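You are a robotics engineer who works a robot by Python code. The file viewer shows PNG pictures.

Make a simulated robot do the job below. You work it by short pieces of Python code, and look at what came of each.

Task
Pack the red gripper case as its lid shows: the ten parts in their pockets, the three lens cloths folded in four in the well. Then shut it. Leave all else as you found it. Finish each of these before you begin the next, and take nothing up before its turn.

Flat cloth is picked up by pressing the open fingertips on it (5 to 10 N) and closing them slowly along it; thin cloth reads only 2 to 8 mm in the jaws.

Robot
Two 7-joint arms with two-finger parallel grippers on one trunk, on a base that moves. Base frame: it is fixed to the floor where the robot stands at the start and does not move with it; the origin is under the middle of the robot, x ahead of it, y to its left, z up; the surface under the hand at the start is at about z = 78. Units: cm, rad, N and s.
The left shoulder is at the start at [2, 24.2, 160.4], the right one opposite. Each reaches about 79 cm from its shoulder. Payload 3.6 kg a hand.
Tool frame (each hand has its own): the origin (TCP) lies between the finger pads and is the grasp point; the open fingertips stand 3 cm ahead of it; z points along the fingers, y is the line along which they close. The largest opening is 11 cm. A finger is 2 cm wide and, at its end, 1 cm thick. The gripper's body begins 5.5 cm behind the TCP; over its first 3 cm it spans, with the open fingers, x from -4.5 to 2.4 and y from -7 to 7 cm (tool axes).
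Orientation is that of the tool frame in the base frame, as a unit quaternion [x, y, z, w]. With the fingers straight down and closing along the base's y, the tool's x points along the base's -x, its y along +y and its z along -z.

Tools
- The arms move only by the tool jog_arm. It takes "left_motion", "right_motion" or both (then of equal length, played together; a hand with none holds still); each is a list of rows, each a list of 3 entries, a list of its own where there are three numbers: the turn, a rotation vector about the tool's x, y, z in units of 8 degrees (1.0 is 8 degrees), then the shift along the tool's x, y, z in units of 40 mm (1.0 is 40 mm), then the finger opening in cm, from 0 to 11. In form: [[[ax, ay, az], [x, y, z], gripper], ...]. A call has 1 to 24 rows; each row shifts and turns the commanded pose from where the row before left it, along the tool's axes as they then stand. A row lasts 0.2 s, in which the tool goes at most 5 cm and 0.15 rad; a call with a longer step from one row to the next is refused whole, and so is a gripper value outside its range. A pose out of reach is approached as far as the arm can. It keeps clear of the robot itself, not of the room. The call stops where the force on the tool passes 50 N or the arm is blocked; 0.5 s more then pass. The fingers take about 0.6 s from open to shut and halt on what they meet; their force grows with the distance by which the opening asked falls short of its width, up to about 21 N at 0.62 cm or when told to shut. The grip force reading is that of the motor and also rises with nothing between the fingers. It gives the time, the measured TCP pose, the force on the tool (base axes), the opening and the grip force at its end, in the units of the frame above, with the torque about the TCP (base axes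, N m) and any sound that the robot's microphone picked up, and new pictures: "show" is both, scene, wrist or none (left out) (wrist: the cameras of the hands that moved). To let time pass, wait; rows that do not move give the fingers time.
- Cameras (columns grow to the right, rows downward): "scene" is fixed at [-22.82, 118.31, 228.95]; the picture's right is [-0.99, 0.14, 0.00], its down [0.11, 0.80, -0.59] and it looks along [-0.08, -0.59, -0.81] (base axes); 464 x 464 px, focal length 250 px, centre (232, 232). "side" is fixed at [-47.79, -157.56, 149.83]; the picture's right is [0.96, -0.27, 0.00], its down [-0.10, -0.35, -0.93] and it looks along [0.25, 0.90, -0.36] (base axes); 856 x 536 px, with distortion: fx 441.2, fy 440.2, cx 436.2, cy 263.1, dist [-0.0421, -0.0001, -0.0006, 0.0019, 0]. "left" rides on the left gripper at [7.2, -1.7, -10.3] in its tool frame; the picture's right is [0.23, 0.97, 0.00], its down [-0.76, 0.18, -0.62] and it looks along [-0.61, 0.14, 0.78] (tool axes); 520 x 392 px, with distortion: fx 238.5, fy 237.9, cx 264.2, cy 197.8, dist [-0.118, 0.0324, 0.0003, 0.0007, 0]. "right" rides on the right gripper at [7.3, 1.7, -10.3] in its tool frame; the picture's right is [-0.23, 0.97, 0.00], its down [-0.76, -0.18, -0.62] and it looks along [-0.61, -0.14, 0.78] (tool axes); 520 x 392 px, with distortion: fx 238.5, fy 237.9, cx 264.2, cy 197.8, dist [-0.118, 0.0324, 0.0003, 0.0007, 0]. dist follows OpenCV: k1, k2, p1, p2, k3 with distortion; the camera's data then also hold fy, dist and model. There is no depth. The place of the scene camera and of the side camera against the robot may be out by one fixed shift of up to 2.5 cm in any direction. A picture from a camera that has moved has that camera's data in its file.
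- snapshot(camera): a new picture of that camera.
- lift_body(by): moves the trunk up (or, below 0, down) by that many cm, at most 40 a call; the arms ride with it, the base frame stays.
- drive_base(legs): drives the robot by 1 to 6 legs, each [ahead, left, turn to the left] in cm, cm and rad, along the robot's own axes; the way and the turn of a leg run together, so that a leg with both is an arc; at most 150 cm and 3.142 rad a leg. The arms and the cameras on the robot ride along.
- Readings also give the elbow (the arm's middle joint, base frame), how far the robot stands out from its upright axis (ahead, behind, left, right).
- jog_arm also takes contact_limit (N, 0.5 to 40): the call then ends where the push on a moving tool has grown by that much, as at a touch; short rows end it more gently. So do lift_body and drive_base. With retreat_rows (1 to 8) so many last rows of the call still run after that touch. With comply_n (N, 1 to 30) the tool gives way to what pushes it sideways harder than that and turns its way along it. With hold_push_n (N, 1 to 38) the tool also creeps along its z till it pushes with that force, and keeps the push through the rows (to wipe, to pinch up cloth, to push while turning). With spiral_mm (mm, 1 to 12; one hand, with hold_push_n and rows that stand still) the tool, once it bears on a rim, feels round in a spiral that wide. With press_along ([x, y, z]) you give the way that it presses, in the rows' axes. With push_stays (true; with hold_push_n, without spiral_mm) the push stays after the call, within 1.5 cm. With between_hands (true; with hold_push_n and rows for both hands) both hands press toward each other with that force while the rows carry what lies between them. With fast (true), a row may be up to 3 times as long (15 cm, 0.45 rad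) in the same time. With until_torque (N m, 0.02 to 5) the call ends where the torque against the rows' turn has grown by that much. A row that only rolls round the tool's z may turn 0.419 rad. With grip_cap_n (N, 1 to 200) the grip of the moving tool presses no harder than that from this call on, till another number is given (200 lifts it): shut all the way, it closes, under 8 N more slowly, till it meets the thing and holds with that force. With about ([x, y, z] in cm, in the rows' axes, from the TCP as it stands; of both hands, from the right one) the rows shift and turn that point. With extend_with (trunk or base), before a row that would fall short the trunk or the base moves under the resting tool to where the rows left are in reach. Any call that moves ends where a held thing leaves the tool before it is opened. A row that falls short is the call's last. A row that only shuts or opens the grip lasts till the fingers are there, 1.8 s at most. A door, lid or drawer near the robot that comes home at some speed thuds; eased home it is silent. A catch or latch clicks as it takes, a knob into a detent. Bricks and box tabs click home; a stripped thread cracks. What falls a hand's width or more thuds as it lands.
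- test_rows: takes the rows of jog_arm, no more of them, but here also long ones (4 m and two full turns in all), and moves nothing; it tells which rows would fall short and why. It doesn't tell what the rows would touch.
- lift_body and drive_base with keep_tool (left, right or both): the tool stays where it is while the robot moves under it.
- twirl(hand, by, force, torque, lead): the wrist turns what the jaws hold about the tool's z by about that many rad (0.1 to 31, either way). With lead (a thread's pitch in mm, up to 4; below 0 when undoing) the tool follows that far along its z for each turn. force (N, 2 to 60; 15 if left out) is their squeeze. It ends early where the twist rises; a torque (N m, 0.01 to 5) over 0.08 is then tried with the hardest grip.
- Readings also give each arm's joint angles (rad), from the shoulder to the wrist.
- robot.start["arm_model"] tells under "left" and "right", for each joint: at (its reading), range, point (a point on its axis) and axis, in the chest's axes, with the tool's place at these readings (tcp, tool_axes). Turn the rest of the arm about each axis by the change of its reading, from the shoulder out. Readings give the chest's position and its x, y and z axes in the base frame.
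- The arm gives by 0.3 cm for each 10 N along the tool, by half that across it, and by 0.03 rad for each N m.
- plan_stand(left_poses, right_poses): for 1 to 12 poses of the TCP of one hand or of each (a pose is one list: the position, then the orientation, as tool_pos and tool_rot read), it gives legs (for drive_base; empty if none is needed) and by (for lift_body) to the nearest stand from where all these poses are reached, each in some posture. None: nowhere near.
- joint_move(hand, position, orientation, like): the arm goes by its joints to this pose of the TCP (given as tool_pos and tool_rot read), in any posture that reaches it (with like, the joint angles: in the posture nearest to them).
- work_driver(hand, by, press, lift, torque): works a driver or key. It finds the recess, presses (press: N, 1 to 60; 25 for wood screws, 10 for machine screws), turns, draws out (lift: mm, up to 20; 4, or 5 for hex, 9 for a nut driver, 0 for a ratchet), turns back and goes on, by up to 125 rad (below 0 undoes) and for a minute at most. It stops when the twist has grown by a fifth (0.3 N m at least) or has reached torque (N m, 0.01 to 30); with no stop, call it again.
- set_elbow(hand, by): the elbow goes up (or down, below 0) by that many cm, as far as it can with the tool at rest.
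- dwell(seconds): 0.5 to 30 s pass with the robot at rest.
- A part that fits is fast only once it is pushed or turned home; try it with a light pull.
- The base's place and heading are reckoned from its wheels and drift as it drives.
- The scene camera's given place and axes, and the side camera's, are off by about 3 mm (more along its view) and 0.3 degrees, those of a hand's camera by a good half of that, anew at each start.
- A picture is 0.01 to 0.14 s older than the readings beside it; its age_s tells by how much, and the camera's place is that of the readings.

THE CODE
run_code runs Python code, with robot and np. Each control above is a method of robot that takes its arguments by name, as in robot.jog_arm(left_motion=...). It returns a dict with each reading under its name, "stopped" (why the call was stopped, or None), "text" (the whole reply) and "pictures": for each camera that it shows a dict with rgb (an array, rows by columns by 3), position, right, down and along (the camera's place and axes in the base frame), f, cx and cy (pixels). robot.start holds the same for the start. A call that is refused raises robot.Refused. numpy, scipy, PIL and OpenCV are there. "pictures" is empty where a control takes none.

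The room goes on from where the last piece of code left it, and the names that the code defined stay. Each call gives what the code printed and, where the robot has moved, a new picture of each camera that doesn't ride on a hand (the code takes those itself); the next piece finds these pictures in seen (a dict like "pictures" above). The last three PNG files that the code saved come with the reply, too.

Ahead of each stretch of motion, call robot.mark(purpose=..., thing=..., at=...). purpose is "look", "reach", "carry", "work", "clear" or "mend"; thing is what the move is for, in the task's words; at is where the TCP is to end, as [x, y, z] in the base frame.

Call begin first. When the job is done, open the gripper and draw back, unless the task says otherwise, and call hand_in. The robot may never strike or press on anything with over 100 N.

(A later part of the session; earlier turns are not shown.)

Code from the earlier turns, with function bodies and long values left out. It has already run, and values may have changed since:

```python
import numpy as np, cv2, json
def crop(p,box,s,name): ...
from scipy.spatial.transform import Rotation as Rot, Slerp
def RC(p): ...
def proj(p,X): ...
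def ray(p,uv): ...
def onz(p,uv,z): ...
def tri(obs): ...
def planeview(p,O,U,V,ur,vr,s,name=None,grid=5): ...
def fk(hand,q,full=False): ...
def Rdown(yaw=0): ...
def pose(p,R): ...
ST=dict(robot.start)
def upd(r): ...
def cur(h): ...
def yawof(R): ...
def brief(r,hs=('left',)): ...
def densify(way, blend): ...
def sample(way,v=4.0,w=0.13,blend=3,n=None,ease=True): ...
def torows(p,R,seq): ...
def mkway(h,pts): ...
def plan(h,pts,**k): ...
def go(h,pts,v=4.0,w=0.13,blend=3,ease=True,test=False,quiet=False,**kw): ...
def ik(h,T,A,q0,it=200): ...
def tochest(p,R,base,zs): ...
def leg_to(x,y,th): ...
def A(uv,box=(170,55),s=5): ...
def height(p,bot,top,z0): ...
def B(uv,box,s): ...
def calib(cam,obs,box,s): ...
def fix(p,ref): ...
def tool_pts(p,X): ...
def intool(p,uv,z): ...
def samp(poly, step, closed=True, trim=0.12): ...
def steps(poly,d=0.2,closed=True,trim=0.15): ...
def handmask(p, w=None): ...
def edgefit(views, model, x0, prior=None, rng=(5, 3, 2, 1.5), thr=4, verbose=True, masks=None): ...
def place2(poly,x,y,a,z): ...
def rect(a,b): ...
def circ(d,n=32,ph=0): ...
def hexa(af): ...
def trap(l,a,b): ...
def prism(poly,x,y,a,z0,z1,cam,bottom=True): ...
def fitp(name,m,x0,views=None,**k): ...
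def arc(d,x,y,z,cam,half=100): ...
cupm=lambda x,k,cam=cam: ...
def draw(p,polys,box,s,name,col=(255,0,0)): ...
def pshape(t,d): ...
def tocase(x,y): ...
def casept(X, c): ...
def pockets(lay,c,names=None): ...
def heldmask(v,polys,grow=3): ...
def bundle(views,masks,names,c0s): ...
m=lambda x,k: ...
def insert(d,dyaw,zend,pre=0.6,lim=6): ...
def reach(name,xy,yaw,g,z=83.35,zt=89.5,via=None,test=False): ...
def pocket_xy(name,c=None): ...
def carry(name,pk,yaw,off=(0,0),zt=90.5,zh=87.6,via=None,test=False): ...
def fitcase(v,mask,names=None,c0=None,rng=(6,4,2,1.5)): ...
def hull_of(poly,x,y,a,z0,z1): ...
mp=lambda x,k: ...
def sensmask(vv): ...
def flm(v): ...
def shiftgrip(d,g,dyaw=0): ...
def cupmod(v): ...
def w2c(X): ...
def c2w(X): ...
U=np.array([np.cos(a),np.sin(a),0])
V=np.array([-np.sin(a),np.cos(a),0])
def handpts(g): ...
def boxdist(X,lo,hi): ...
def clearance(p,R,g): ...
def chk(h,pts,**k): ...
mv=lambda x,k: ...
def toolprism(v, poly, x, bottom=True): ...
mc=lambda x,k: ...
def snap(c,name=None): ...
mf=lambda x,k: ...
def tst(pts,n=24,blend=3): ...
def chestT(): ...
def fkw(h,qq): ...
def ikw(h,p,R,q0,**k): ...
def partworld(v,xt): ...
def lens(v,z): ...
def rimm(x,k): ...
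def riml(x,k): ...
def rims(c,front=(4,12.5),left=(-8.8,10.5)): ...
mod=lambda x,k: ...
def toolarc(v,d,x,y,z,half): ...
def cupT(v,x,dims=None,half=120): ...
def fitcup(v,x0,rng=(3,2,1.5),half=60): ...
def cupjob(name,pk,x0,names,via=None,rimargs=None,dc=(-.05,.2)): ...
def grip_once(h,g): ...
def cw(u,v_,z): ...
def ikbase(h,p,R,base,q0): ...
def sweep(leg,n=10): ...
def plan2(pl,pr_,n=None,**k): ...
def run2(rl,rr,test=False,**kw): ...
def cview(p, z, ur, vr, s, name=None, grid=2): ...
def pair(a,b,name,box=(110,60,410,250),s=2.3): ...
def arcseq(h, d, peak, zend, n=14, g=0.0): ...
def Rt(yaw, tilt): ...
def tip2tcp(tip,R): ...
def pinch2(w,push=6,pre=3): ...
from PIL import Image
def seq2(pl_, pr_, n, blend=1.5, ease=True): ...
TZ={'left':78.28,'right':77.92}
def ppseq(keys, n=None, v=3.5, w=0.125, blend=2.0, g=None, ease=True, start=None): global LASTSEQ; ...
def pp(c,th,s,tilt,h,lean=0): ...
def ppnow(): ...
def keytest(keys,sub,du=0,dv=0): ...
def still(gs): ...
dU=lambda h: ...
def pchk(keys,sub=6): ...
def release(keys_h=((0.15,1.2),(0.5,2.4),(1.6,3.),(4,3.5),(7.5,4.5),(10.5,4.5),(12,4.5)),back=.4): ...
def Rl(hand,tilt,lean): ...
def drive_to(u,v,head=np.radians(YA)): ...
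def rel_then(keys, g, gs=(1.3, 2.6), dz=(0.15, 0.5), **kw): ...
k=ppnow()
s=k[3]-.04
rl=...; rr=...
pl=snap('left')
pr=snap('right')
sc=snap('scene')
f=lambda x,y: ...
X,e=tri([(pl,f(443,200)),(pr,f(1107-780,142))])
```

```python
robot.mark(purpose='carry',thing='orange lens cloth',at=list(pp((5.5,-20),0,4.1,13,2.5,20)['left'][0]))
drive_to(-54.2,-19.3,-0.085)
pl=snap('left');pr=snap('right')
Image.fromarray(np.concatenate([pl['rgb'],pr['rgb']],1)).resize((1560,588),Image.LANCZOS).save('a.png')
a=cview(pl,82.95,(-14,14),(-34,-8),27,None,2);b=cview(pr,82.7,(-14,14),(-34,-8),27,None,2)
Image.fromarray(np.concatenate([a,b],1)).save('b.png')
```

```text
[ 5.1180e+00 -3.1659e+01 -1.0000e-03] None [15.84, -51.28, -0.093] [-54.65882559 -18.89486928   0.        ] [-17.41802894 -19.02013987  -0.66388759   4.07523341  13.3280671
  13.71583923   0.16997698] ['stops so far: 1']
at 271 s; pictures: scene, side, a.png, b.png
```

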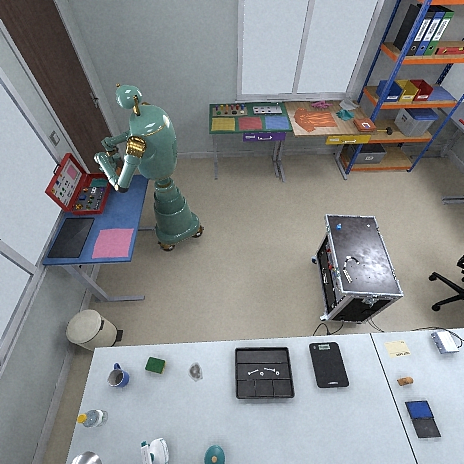

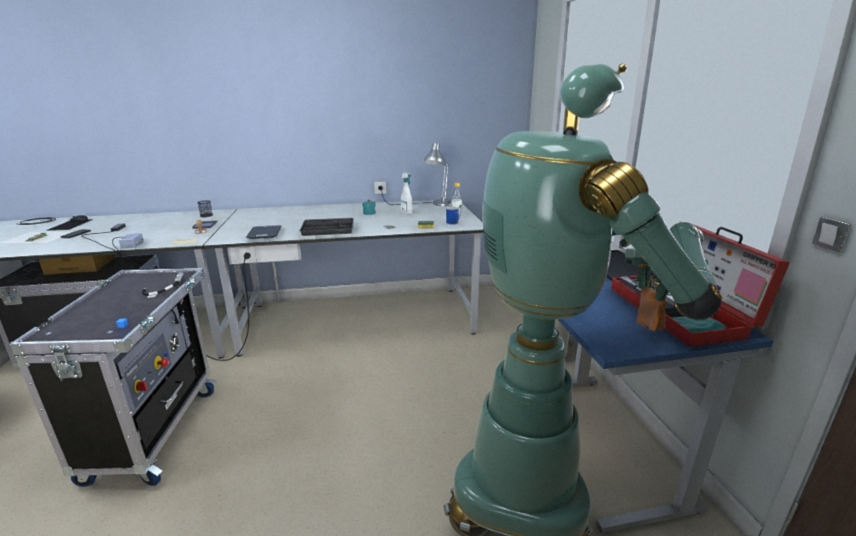

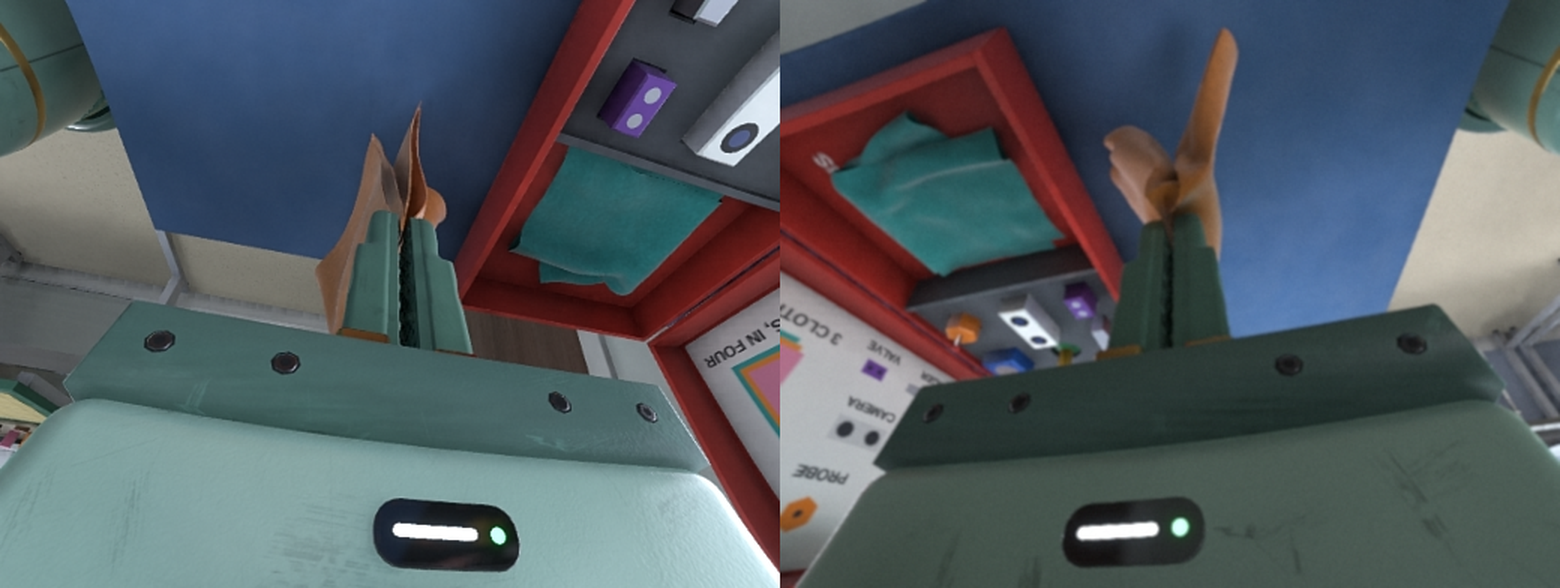

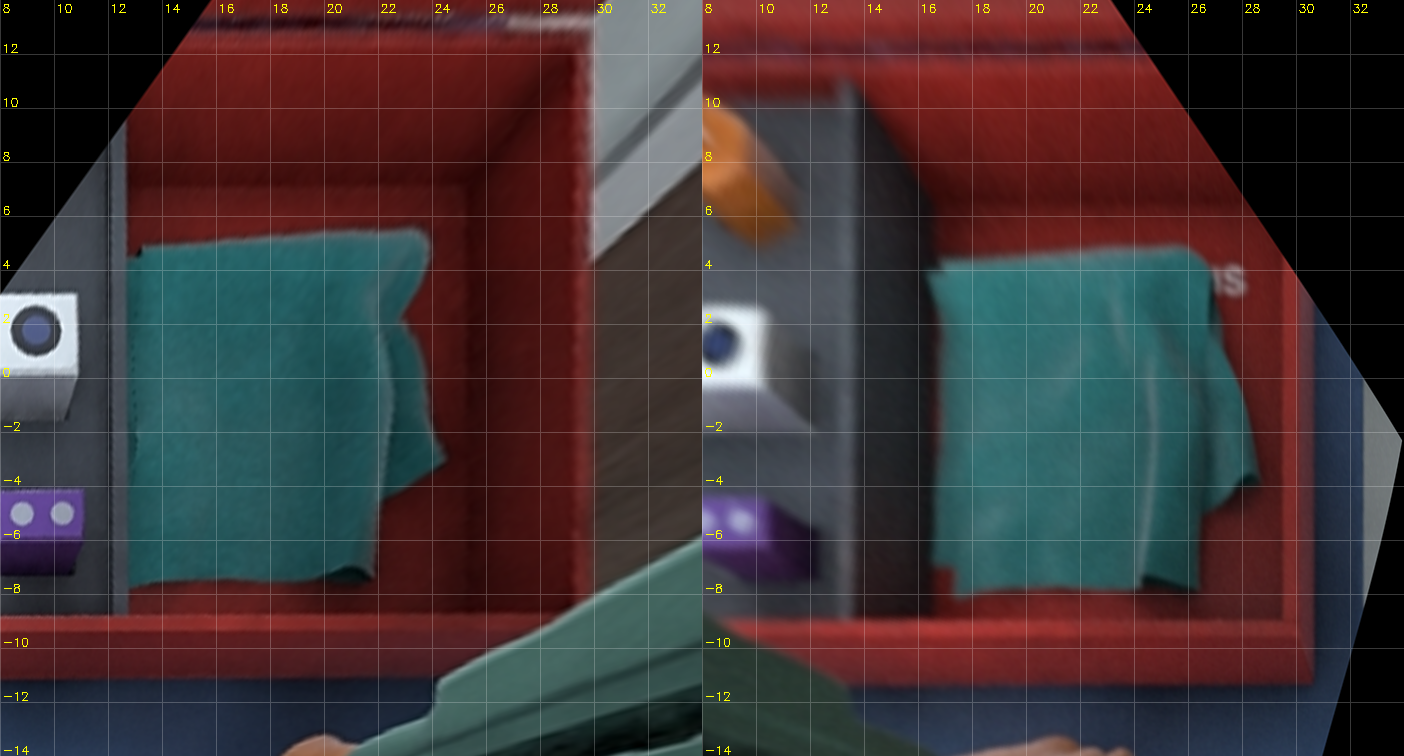

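```python
XT={'left':0.,'right':0.}
def pp(c,th,s,tilt,h,lean=0):
    d=np.array([-np.sin(np.radians(th)),np.cos(np.radians(th))]);out={}
    Ln=Rot.from_rotvec(-np.radians(lean)*(d[0]*U+d[1]*V)).as_matrix()
    for hand,sg in(('left',1),('right',-1)):
        R=Ln@Rt(-90*sg+th,tilt+XT[hand]);q=np.array(c[:2])+sg*s*d
        out[hand]=(tip2tcp(cw(q[0],q[1],TZ[hand]+h),R),R)
    return out
k=ppnow();XT['right']=13.
rl,rr=ppseq([[-15.5,-20,0,4.12,13,13,3]],g=[0],n=5)
if run2(rl,rr,test=True):
    r=run2(rl,rr)
pl=snap('left');pr=snap('right')
Image.fromarray(np.concatenate([pl['rgb'],pr['rgb']],1)).resize((1560,588),Image.LANCZOS).save('a.png')
```

```text
5 every row is in reach
t=273.4 stop=None | left p=[ 55.   -51.46  94.23] yaw=-96.1 z=[ 0.028 -0.226 -0.974] F=[0.1, -0.3, 0.0] w=0.34 g=14.5 el=[39.3, -23.8, 104.49] q=[ 0.57  0.24 -0.84  1.82  1.4  -2.15  0.15]| right p=[ 54.03 -61.67  93.68] yaw=86.0 z=[ 0.088  0.431 -0.898] F=[0.4, 0.4, 0.2] w=0.23 g=3.5 el=[31.4, -89.19, 105.69] q=[ 0.53  0.46 -0.82  1.87  1.44 -1.72 -0.14] ["left joints allow a turn about the tool's z of: [3.142, -2.967]", "right joints allow a turn about the tool's z of: [3.142, -2.793]", 'stops so far: 1']
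at 273 s; pictures: scene, side, a.png
```

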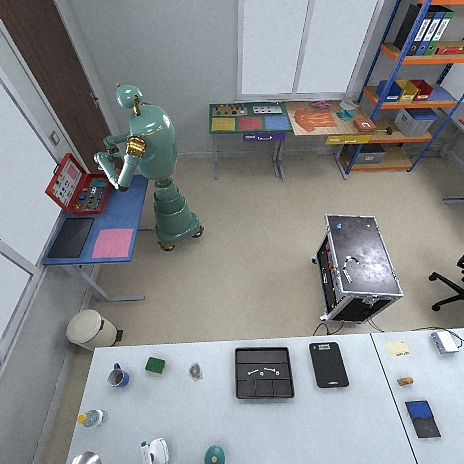

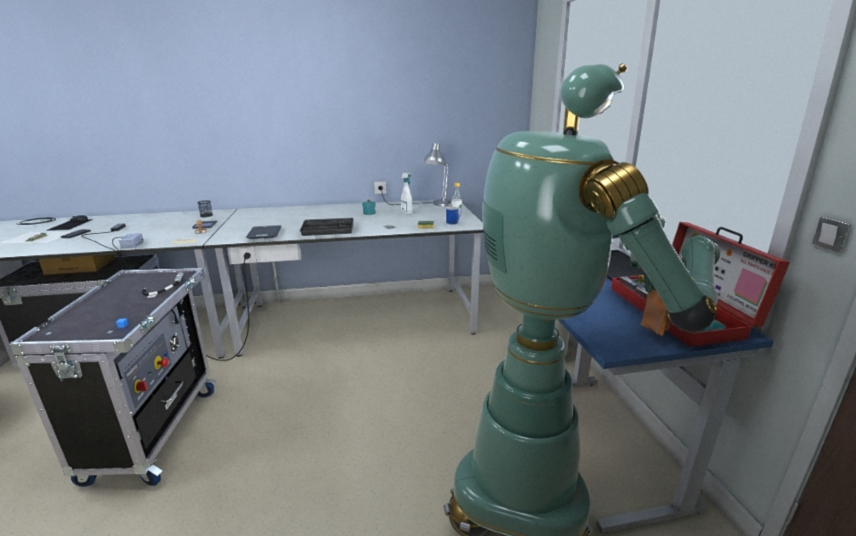

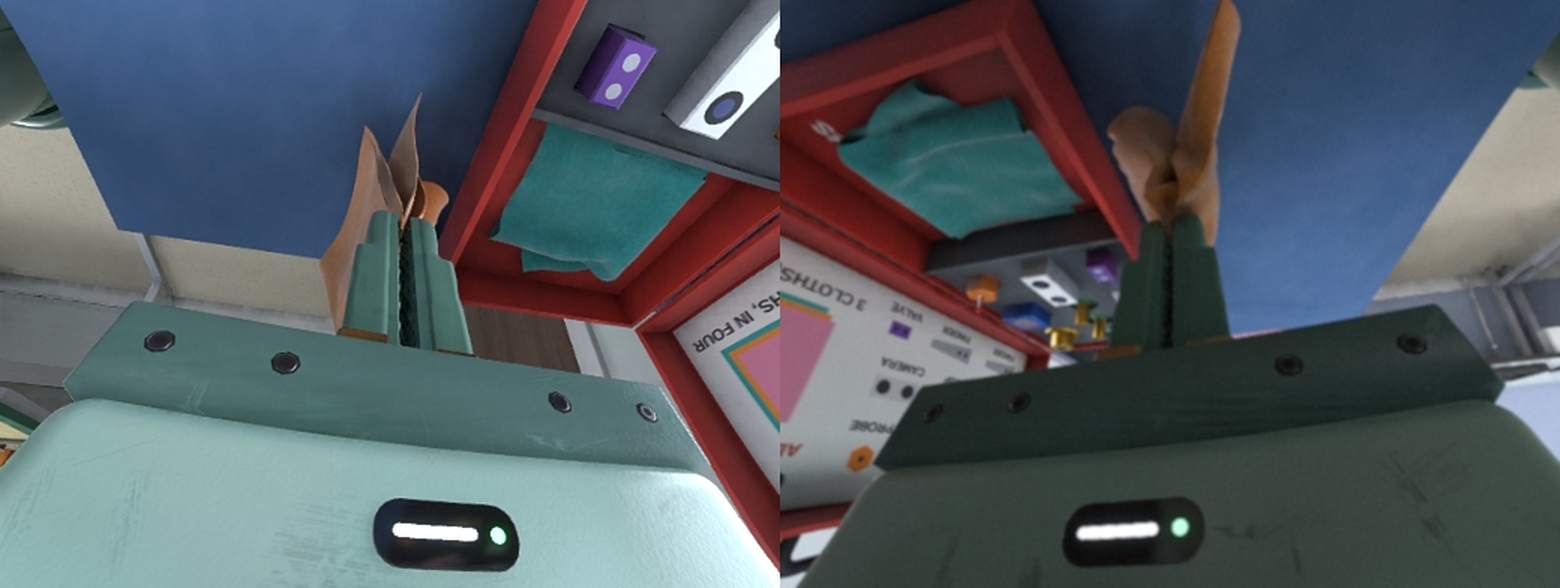

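```python
keys=[[-9,-19.9,0,4.12,13,10.3,8],[-1.2,-19.8,0,4.12,13,6,14],[3.7,-19.8,0,4.12,13,3.0,16]]
pchk(keys)
rl,rr=ppseq(keys,v=1.9,blend=2.5,g=[0,0,0])
if run2(rl,rr,test=True):
    r=run2(rl,rr)
    pl=snap('left');pr=snap('right')
    Image.fromarray(np.concatenate([pl['rgb'],pr['rgb']],1)).resize((1560,588),Image.LANCZOS).save('a.png')
    a=cview(pl,79.6,(-12,14),(-32,-10),27,None,2);b=cview(pr,79.6,(-12,14),(-32,-10),27,None,2)
    Image.fromarray(np.concatenate([a,b],1)).save('b.png')
    crop(snap('side'),(650,280,770,370),9,'c.png');print(ppnow())
```

```text
lid, walls, parts: [array([9. , 1.7, 2.7]), array([4. , 0.9, 1.4])]
13 every row is in reach
t=276.8 stop=None | left p=[ 73.49 -53.01  84.07] yaw=-99.2 z=[ 0.248 -0.246 -0.937] F=[0.0, -0.2, 0.3] w=0.34 g=14.9 el=[45.7, -32.98, 110.39] q=[ 0.87 -0.03 -0.86  0.7   0.96 -1.18 -0.76]| right p=[ 72.58 -63.18  83.56] yaw=92.0 z=[ 0.29   0.412 -0.864] F=[0.4, 0.5, 0.3] w=0.23 g=3.7 el=[40.61, -78.4, 109.3] q=[ 0.82  0.08 -0.76  0.73  1.23 -1.09 -1.08] ["left joints allow a turn about the tool's z of: [2.269, -4.014]", "right joints allow a turn about the tool's z of: [4.363, -1.92]", 'stops so far: 1']
[  3.70550829 -19.82157352   0.08272447   4.11677705  19.23724281
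   3.01338183  16.08103874]
at 277 s; pictures: scene, side, a.png, b.png, c.png
```

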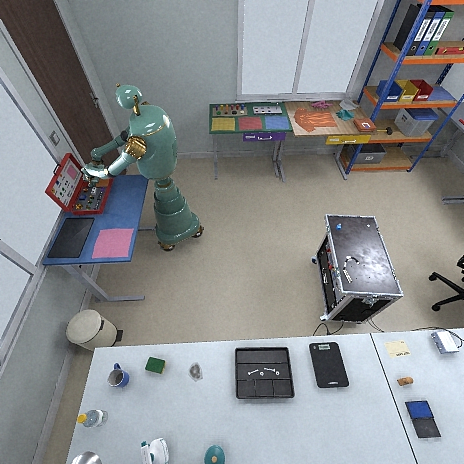

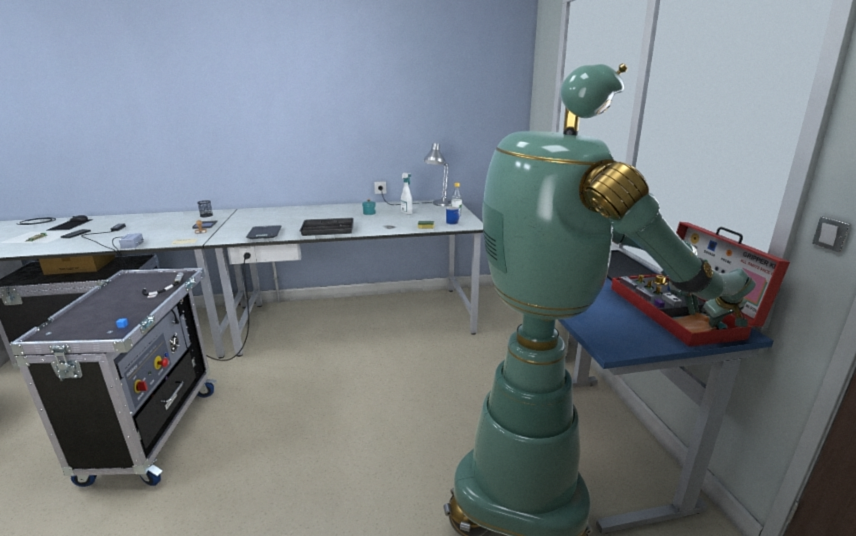

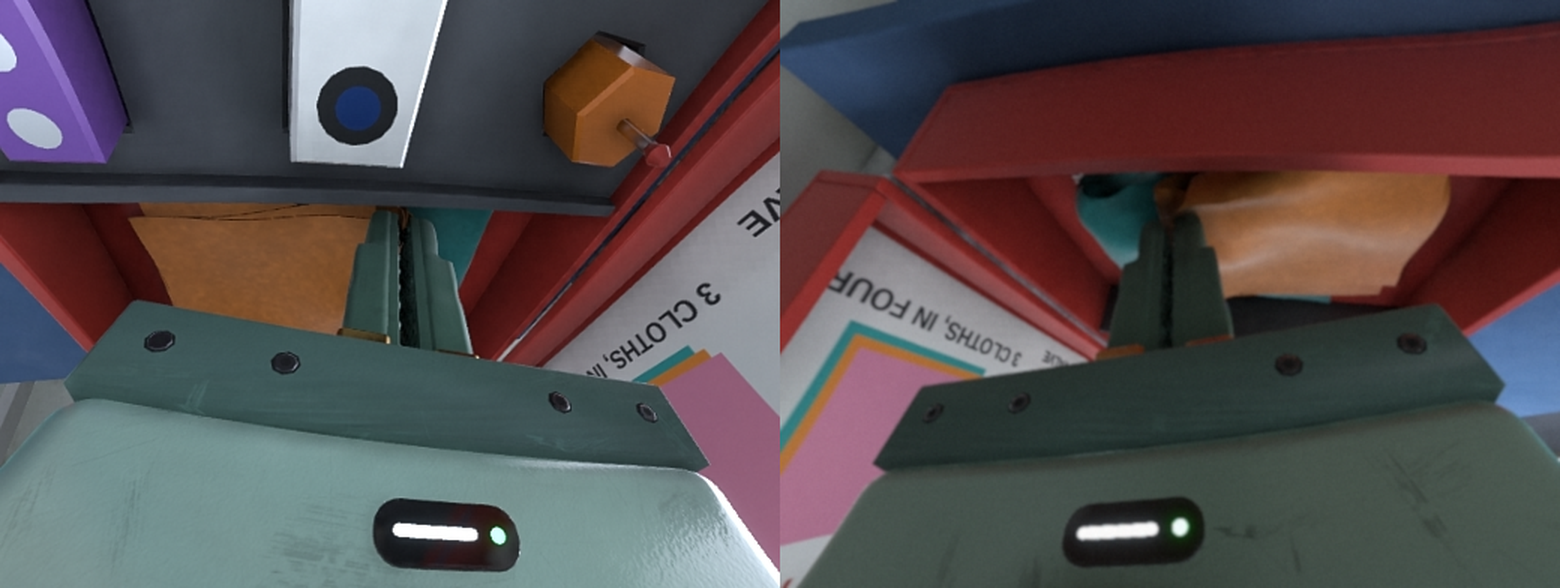

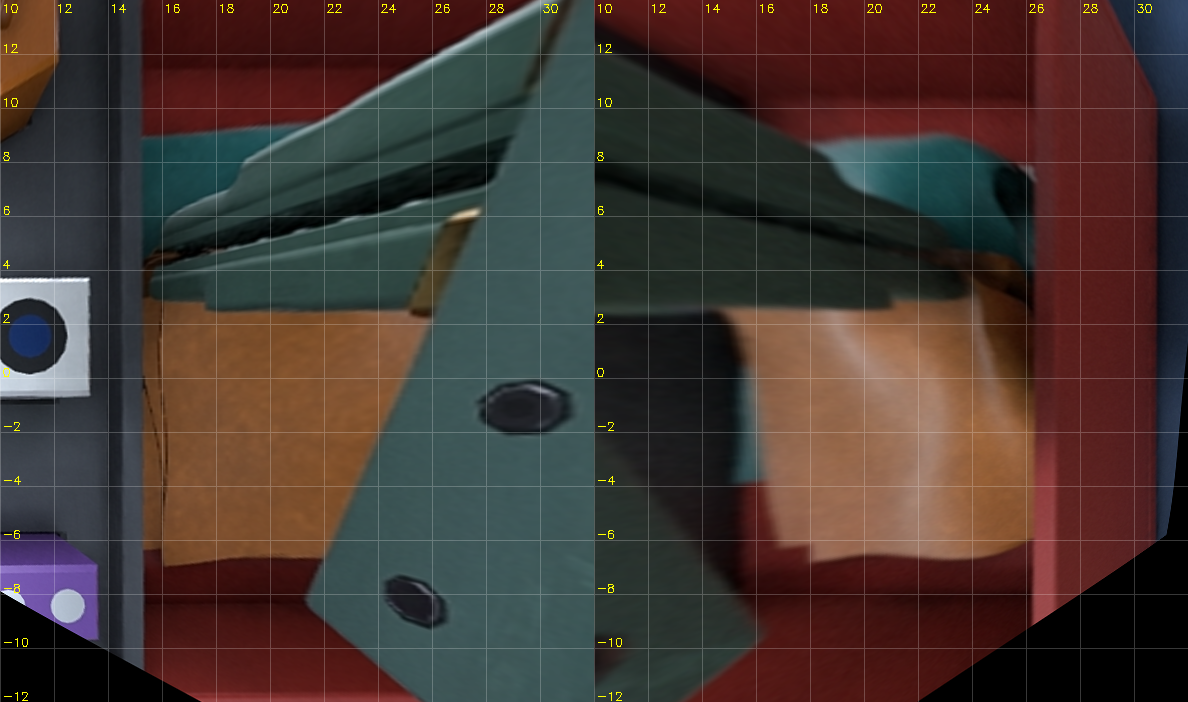

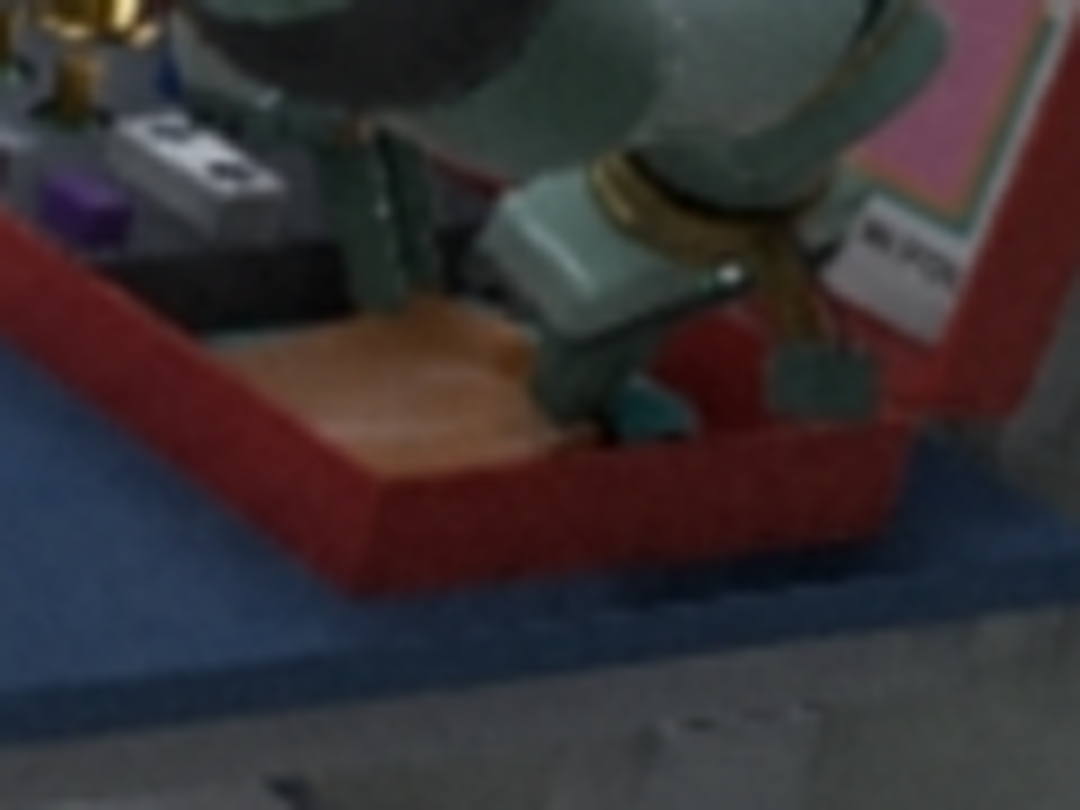

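```python
XT['right']=0.
k=ppnow()
rl,rr=rel_then([[3.3,-19.9,0,4.3,17,6.5,16],[-1,-20.3,0,6,10,13,12]],[3,4],gs=(1.2,2.5),dz=(.1,.35),v=2.6)
if run2(rl,rr,test=True):
    robot.mark(purpose='clear',thing='orange lens cloth',at=list(pp((-18,-19),0,11,0,12)['left'][0]))
    r=run2(rl,rr)
    pl=snap('left','oL_well');pr=snap('right','oR_well')
    Image.fromarray(np.concatenate([pl['rgb'],pr['rgb']],1)).resize((1560,588),Image.LANCZOS).save('a.png')
    a=cview(pl,79.6,(-12,14),(-32,-10),32,None,2);b=cview(pr,79.3,(-12,14),(-32,-10),32,None,2)
    Image.fromarray(np.concatenate([a,b],1)).save('b.png')
    crop(snap('side'),(650,280,770,370),9,'c.png');print(ppnow())
```

```text
8 every row is in reach
t=279.4 stop=None | left p=[ 69.2  -51.25  94.21] yaw=-97.6 z=[ 0.188 -0.199 -0.962] F=[0.2, -0.5, 0.1] w=3.84 g=0.0 el=[44.89, -27.5, 108.81] q=[ 0.8   0.14 -0.8   1.33  1.17 -1.82 -0.29]| right p=[ 67.84 -64.24  93.84] yaw=86.6 z=[ 0.221  0.156 -0.963] F=[0.2, 0.3, 0.2] w=3.84 g=0.0 el=[39.5, -82.89, 109.08] q=[ 0.8   0.23 -0.83  1.37  1.22 -1.79 -0.3 ] ["left joints allow a turn about the tool's z of: [2.793, -2.967]", "right joints allow a turn about the tool's z of: [3.665, -2.793]", 'stops so far: 1']
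[ -0.98449713 -20.23998954  -0.49069012   5.99679393  10.24749583
  13.03785739  12.04492758]
at 279 s; pictures: scene, side, a.png, b.png, c.png
```

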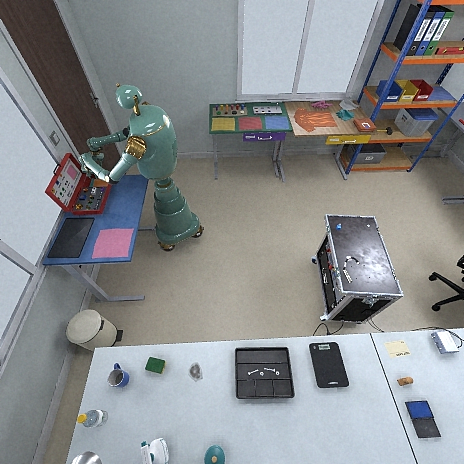

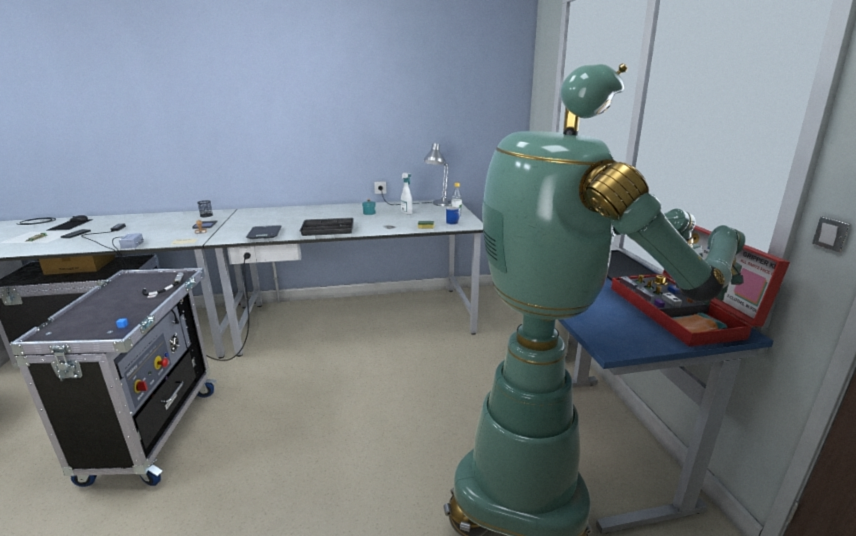

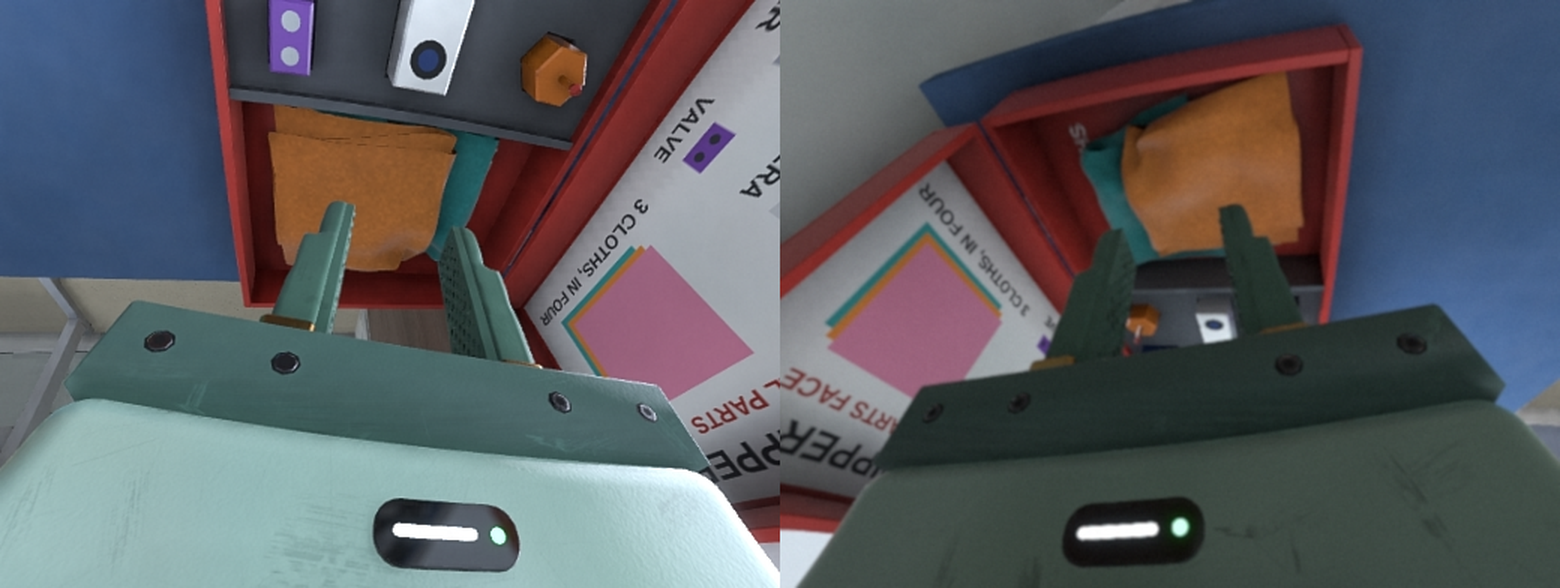

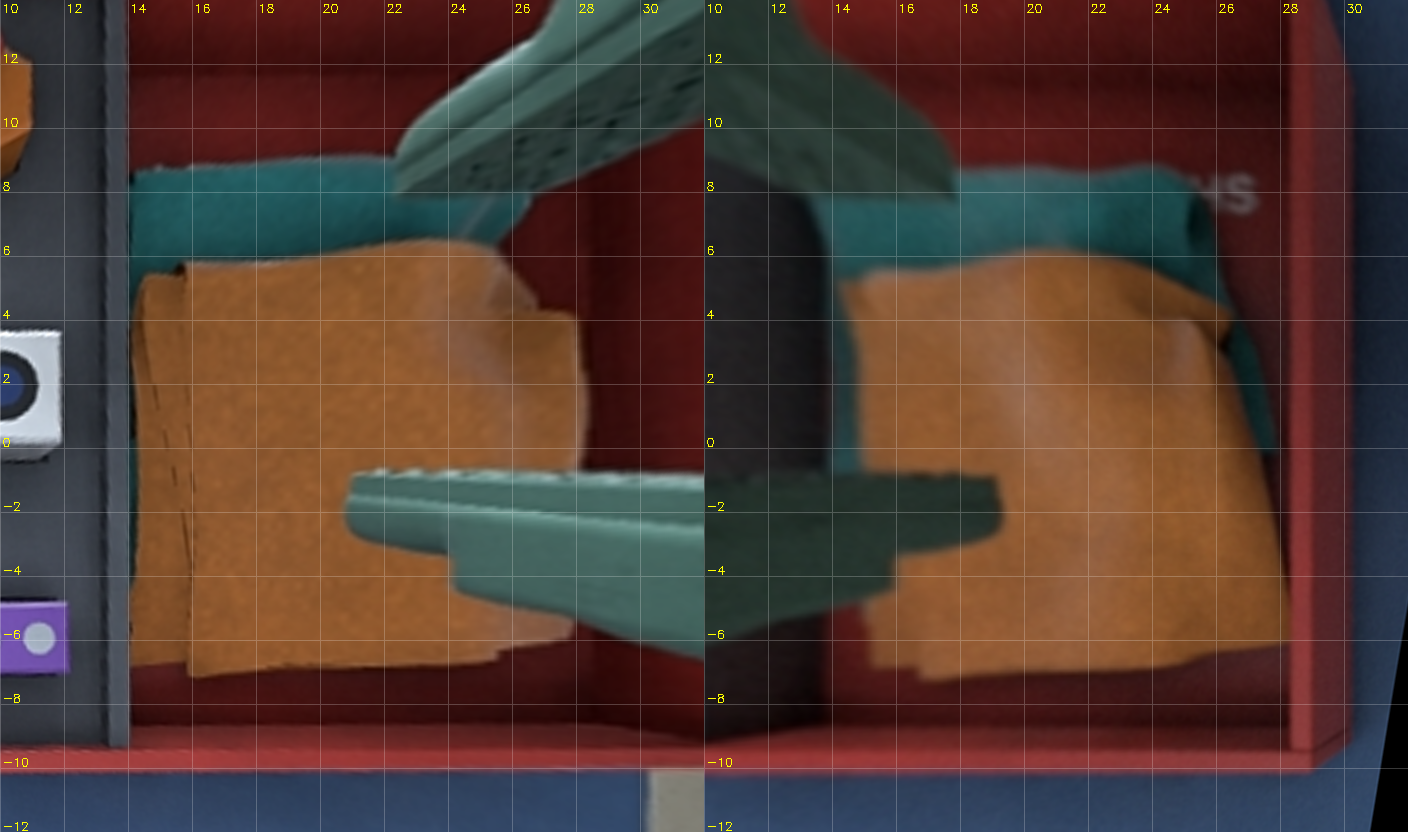

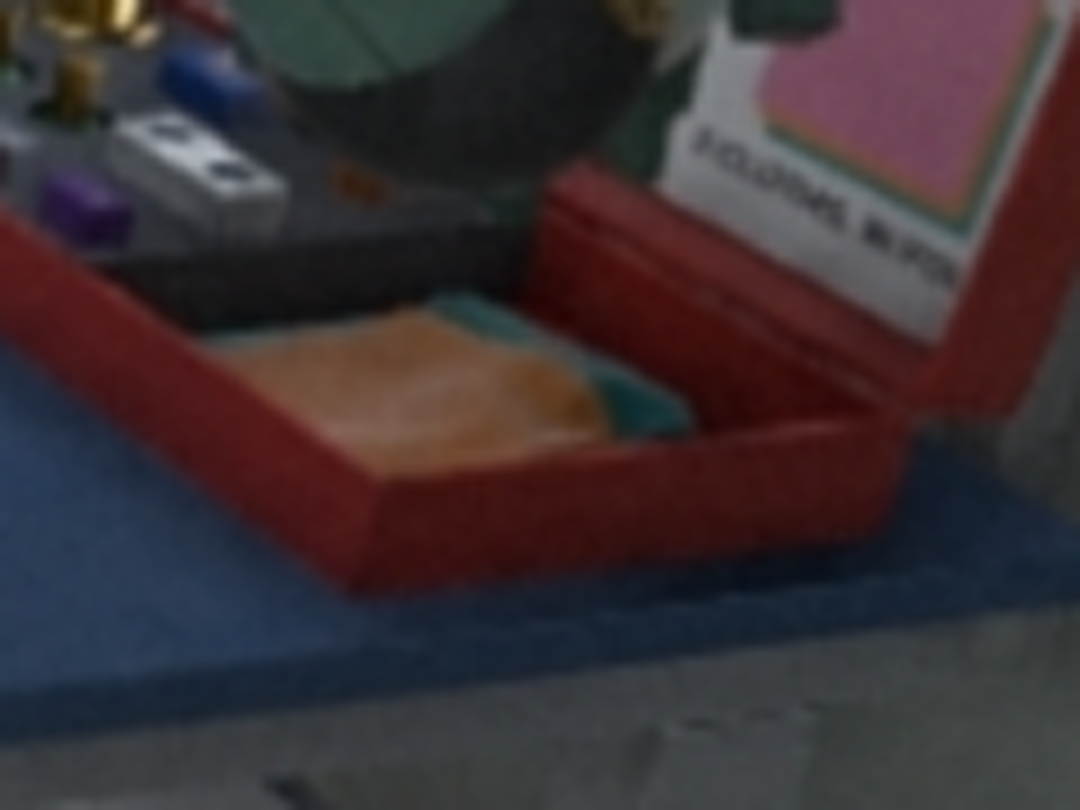

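```python
b=w2c(np.r_[ST['robot x, y, heading'][:2],0])
rl,rr=ppseq([[-19,b[1],0,11.2,0,12,0]],g=[4],v=3.6)
if run2(rl,rr,test=True):
    robot.mark(purpose='reach',thing='pink lens cloth',at=list(cw(-25,53.4,81.3)))
    r=run2(rl,rr)
    pr=snap('right');pl=snap('left');Image.fromarray(np.concatenate([pl['rgb'],pr['rgb']],1)).resize((1560,588),Image.LANCZOS).save('c.png')
    if not r['stopped']: drive_to(-60,42.6,-0.093)
pl=snap('left','pL0');pr=snap('right','pR0')
a=cview(pl,78.3,(-41,-9),(41,59),28,None,1);b=cview(pr,77.95,(-41,-9),(25,43),28,None,1)
Image.fromarray(np.concatenate([a,b],1)).save('b.png')
```

```text
7 every row is in reach
t=281.3 stop=None | left p=[ 52.39 -43.62  93.37] yaw=-95.6 z=[ 0.001  0.001 -1.   ] F=[0.0, 0.0, 0.1] w=3.84 g=0.0 el=[39.32, -18.69, 105.82] q=[ 0.58  0.42 -0.93  1.95  1.6  -2.4   0.4 ]| right p=[ 50.19 -65.94  92.88] yaw=84.4 z=[ 0.001 -0.001 -1.   ] F=[0.5, 0.2, -0.2] w=3.84 g=0.0 el=[33.4, -88.89, 106.78] q=[ 0.62  0.46 -1.    1.95  1.57 -2.3   0.38] ["left joints allow a turn about the tool's z of: [3.316, -2.618]", "right joints allow a turn about the tool's z of: [2.618, -3.316]", 'stops so far: 1']
[-5.104 61.525  0.   ] None [16.97, 10.85, -0.087] [-59.5429862   43.05316358   0.        ] [-2.39612413e+01  4.33430045e+01  3.76112772e-01  1.12329840e+01
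 -3.86712689e-02  1.20000030e+01 -4.23188511e-02] ['stops so far: 1']
at 286 s; pictures: scene, side, c.png, b.png
```

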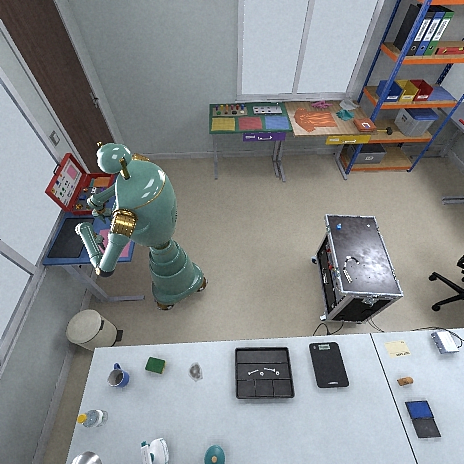

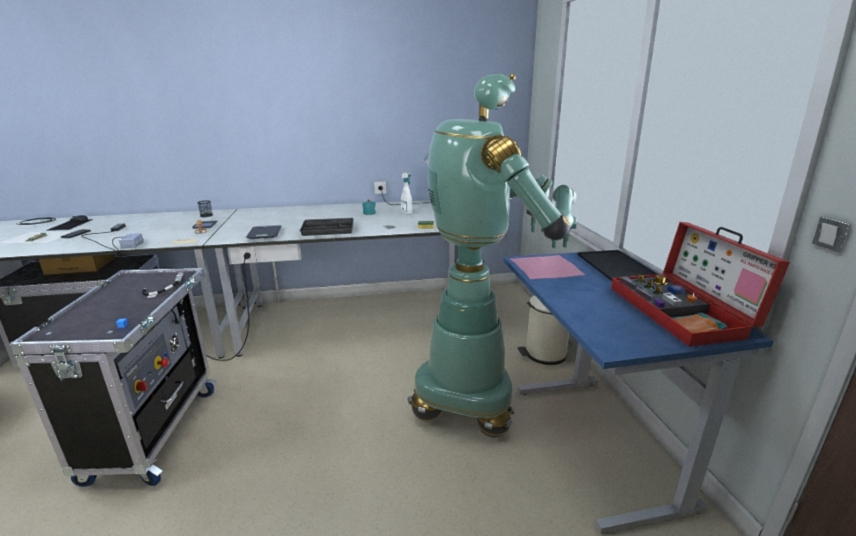

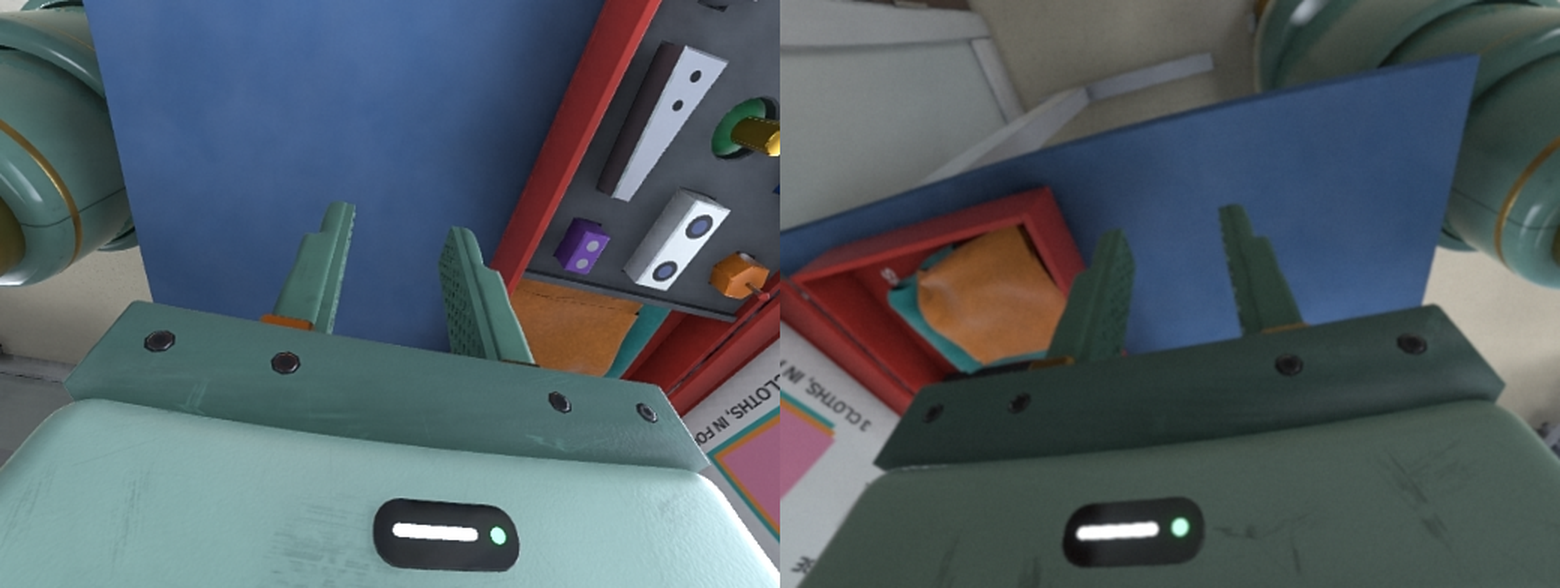

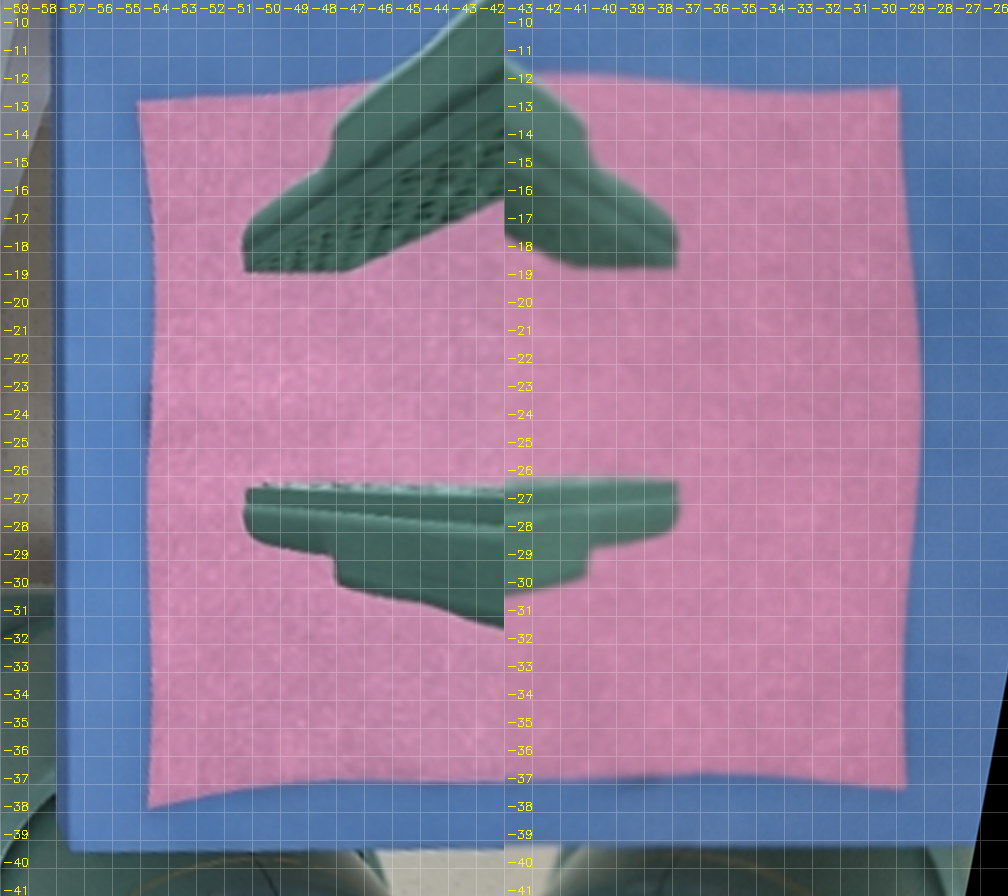

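```python
k0=[-25.3,40.93,1.4,11.23,0,.3]
ok=keytest([k0[:5]+[-1],[-32,40.93,1.4,11.23,0,12.6],[-18.3,40.93,1.4,11.23,0,0],[-18.3,40.93,1.4,11.23,0,4.5],[-23.7,41,-90,4.5,13,3.5],[-23.7,41,-90,4.5,13,-1],[-23.7,41,-90,4.2,13,13],[-22.5,43,0,4.2,13,14]],[2,2,3,1,5,1,2,5])
rl,rr=ppseq([k0[:5]+[3],k0],g=[4,4],v=2.8)
if run2(rl,rr,test=True):
    run2(rl,rr)
    r=run2(still([4]*4),still([4]*4),hold_push_n=7)
    pl=snap('left');pr=snap('right')
    a=cview(pl,78.3,(-33,-17),(47,57),40,None,1);b=cview(pr,77.95,(-33,-17),(25,35),40,None,1)
    Image.fromarray(np.concatenate([a,b],1)).save('b.png');print(ppnow())
```

```text
21 every row is in reach
6 every row is in reach
t=287.4 stop=None | left p=[51.62 16.68 81.57] yaw=-94.1 z=[ 0.002  0.004 -1.   ] F=[0.1, -0.3, 0.1] w=3.84 g=0.0 el=[36.0, 40.99, 102.68] q=[ 0.42  0.32 -1.    1.65  1.1  -1.94  0.04]| right p=[50.01 -5.84 81.19] yaw=85.9 z=[ 0.006 -0.003 -1.   ] F=[0.2, 0.3, 0.2] w=3.84 g=0.0 el=[29.81, -26.3, 104.1] q=[ 0.43  0.46 -1.    1.7   1.13 -1.84 -0.07] ["left joints allow a turn about the tool's z of: [3.142, -2.269]", "right joints allow a turn about the tool's z of: [3.142, -3.142]", 'stops so far: 1']
t=288.4 stop=None | left p=[51.64 16.67 81.31] yaw=-94.2 z=[ 0.006  0.003 -1.   ] F=[-0.8, 1.2, 7.0] w=3.84 g=0.0 el=[35.99, 40.92, 102.7] q=[ 0.42  0.32 -1.    1.64  1.09 -1.92  0.02]| right p=[49.98 -5.83 80.94] yaw=86.0 z=[ 0.001 -0.004 -1.   ] F=[-0.5, -1.3, 6.1] w=3.84 g=0.7 el=[29.9, -26.19, 104.1] q=[ 0.43  0.46 -1.    1.68  1.13 -1.83 -0.08] ["left joints allow a turn about the tool's z of: [3.142, -2.443]", "right joints allow a turn about the tool's z of: [3.142, -3.142]", 'stops so far: 1']
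[-2.53257389e+01  4.09199533e+01  1.30029601e+00  1.12914061e+01
 -2.06865224e-01  2.50449759e-02  2.04124611e-01]
at 288 s; pictures: scene, side, b.png
```

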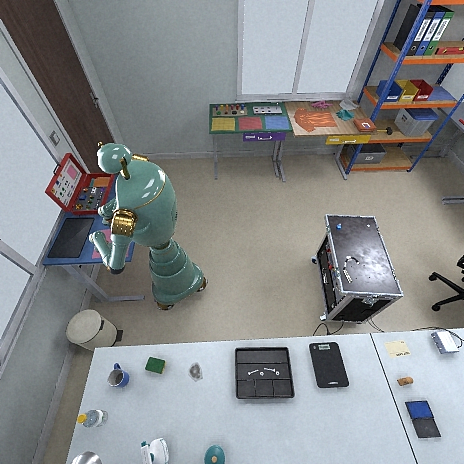

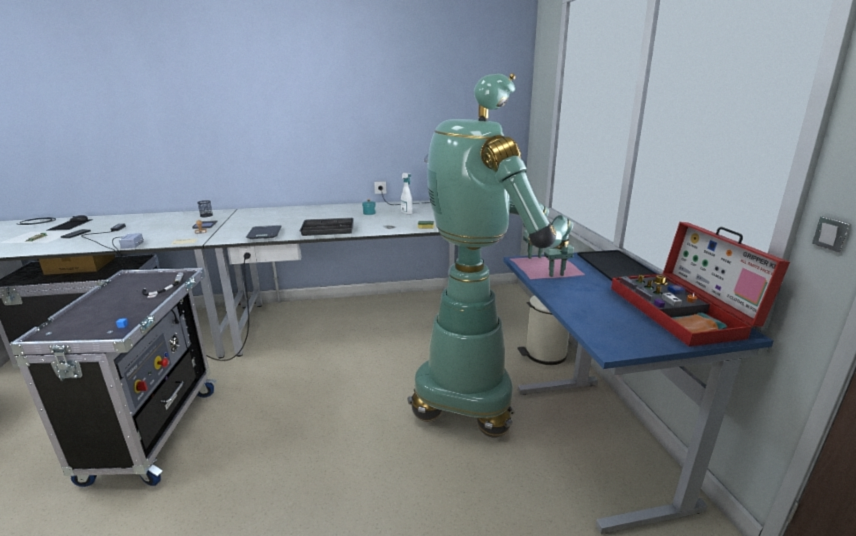

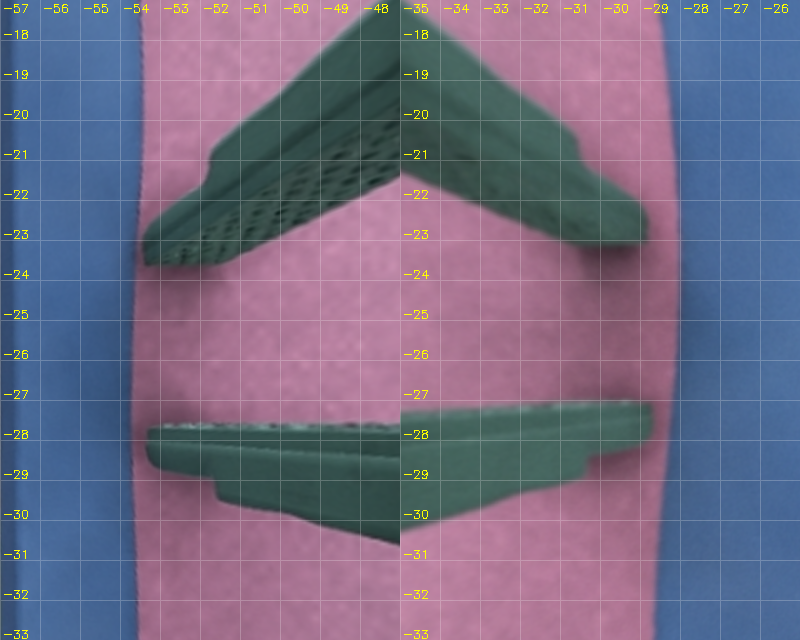

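```python
robot.mark(purpose='work',thing='pink lens cloth: pinch the centre line',at=list(cur('left')[0]))
gs=[3.2,2.55,1.9,0,0]
r=run2(still(gs),still(gs),hold_push_n=7)
pl=snap('left');pr=snap('right')
a=cview(pl,78.3,(-39,-11),(41,57),32,None,1);b=cview(pr,77.95,(-39,-11),(25,41),32,None,1)
Image.fromarray(np.concatenate([a,b],1)).save('b.png');print(ppnow())
pair(pl,pr,'a.png',(165,90,365,230),3.8)
```

```text
t=295.4 stop=None | left p=[51.55 16.63 81.34] yaw=-94.5 z=[-0.    -0.003 -1.   ] F=[-0.5, -0.8, 5.5] w=0.27 g=4.2 el=[35.99, 40.92, 102.7] q=[ 0.42  0.32 -1.    1.64  1.09 -1.92  0.02]| right p=[50.05 -5.74 80.92] yaw=85.7 z=[-0.001 -0.001 -1.   ] F=[-0.6, -0.7, 7.4] w=0.23 g=12.6 el=[30.02, -26.12, 104.11] q=[ 0.44  0.46 -1.    1.68  1.14 -1.83 -0.07] ["left joints allow a turn about the tool's z of: [3.142, -2.443]", "right joints allow a turn about the tool's z of: [3.142, -3.142]", 'stops so far: 1']
[-2.53505803e+01  4.09388684e+01  1.70269620e+00  1.12080591e+01
  3.93000050e-02  3.00090021e-02 -3.70127991e-02]
at 295 s; pictures: scene, side, b.png, a.png
```

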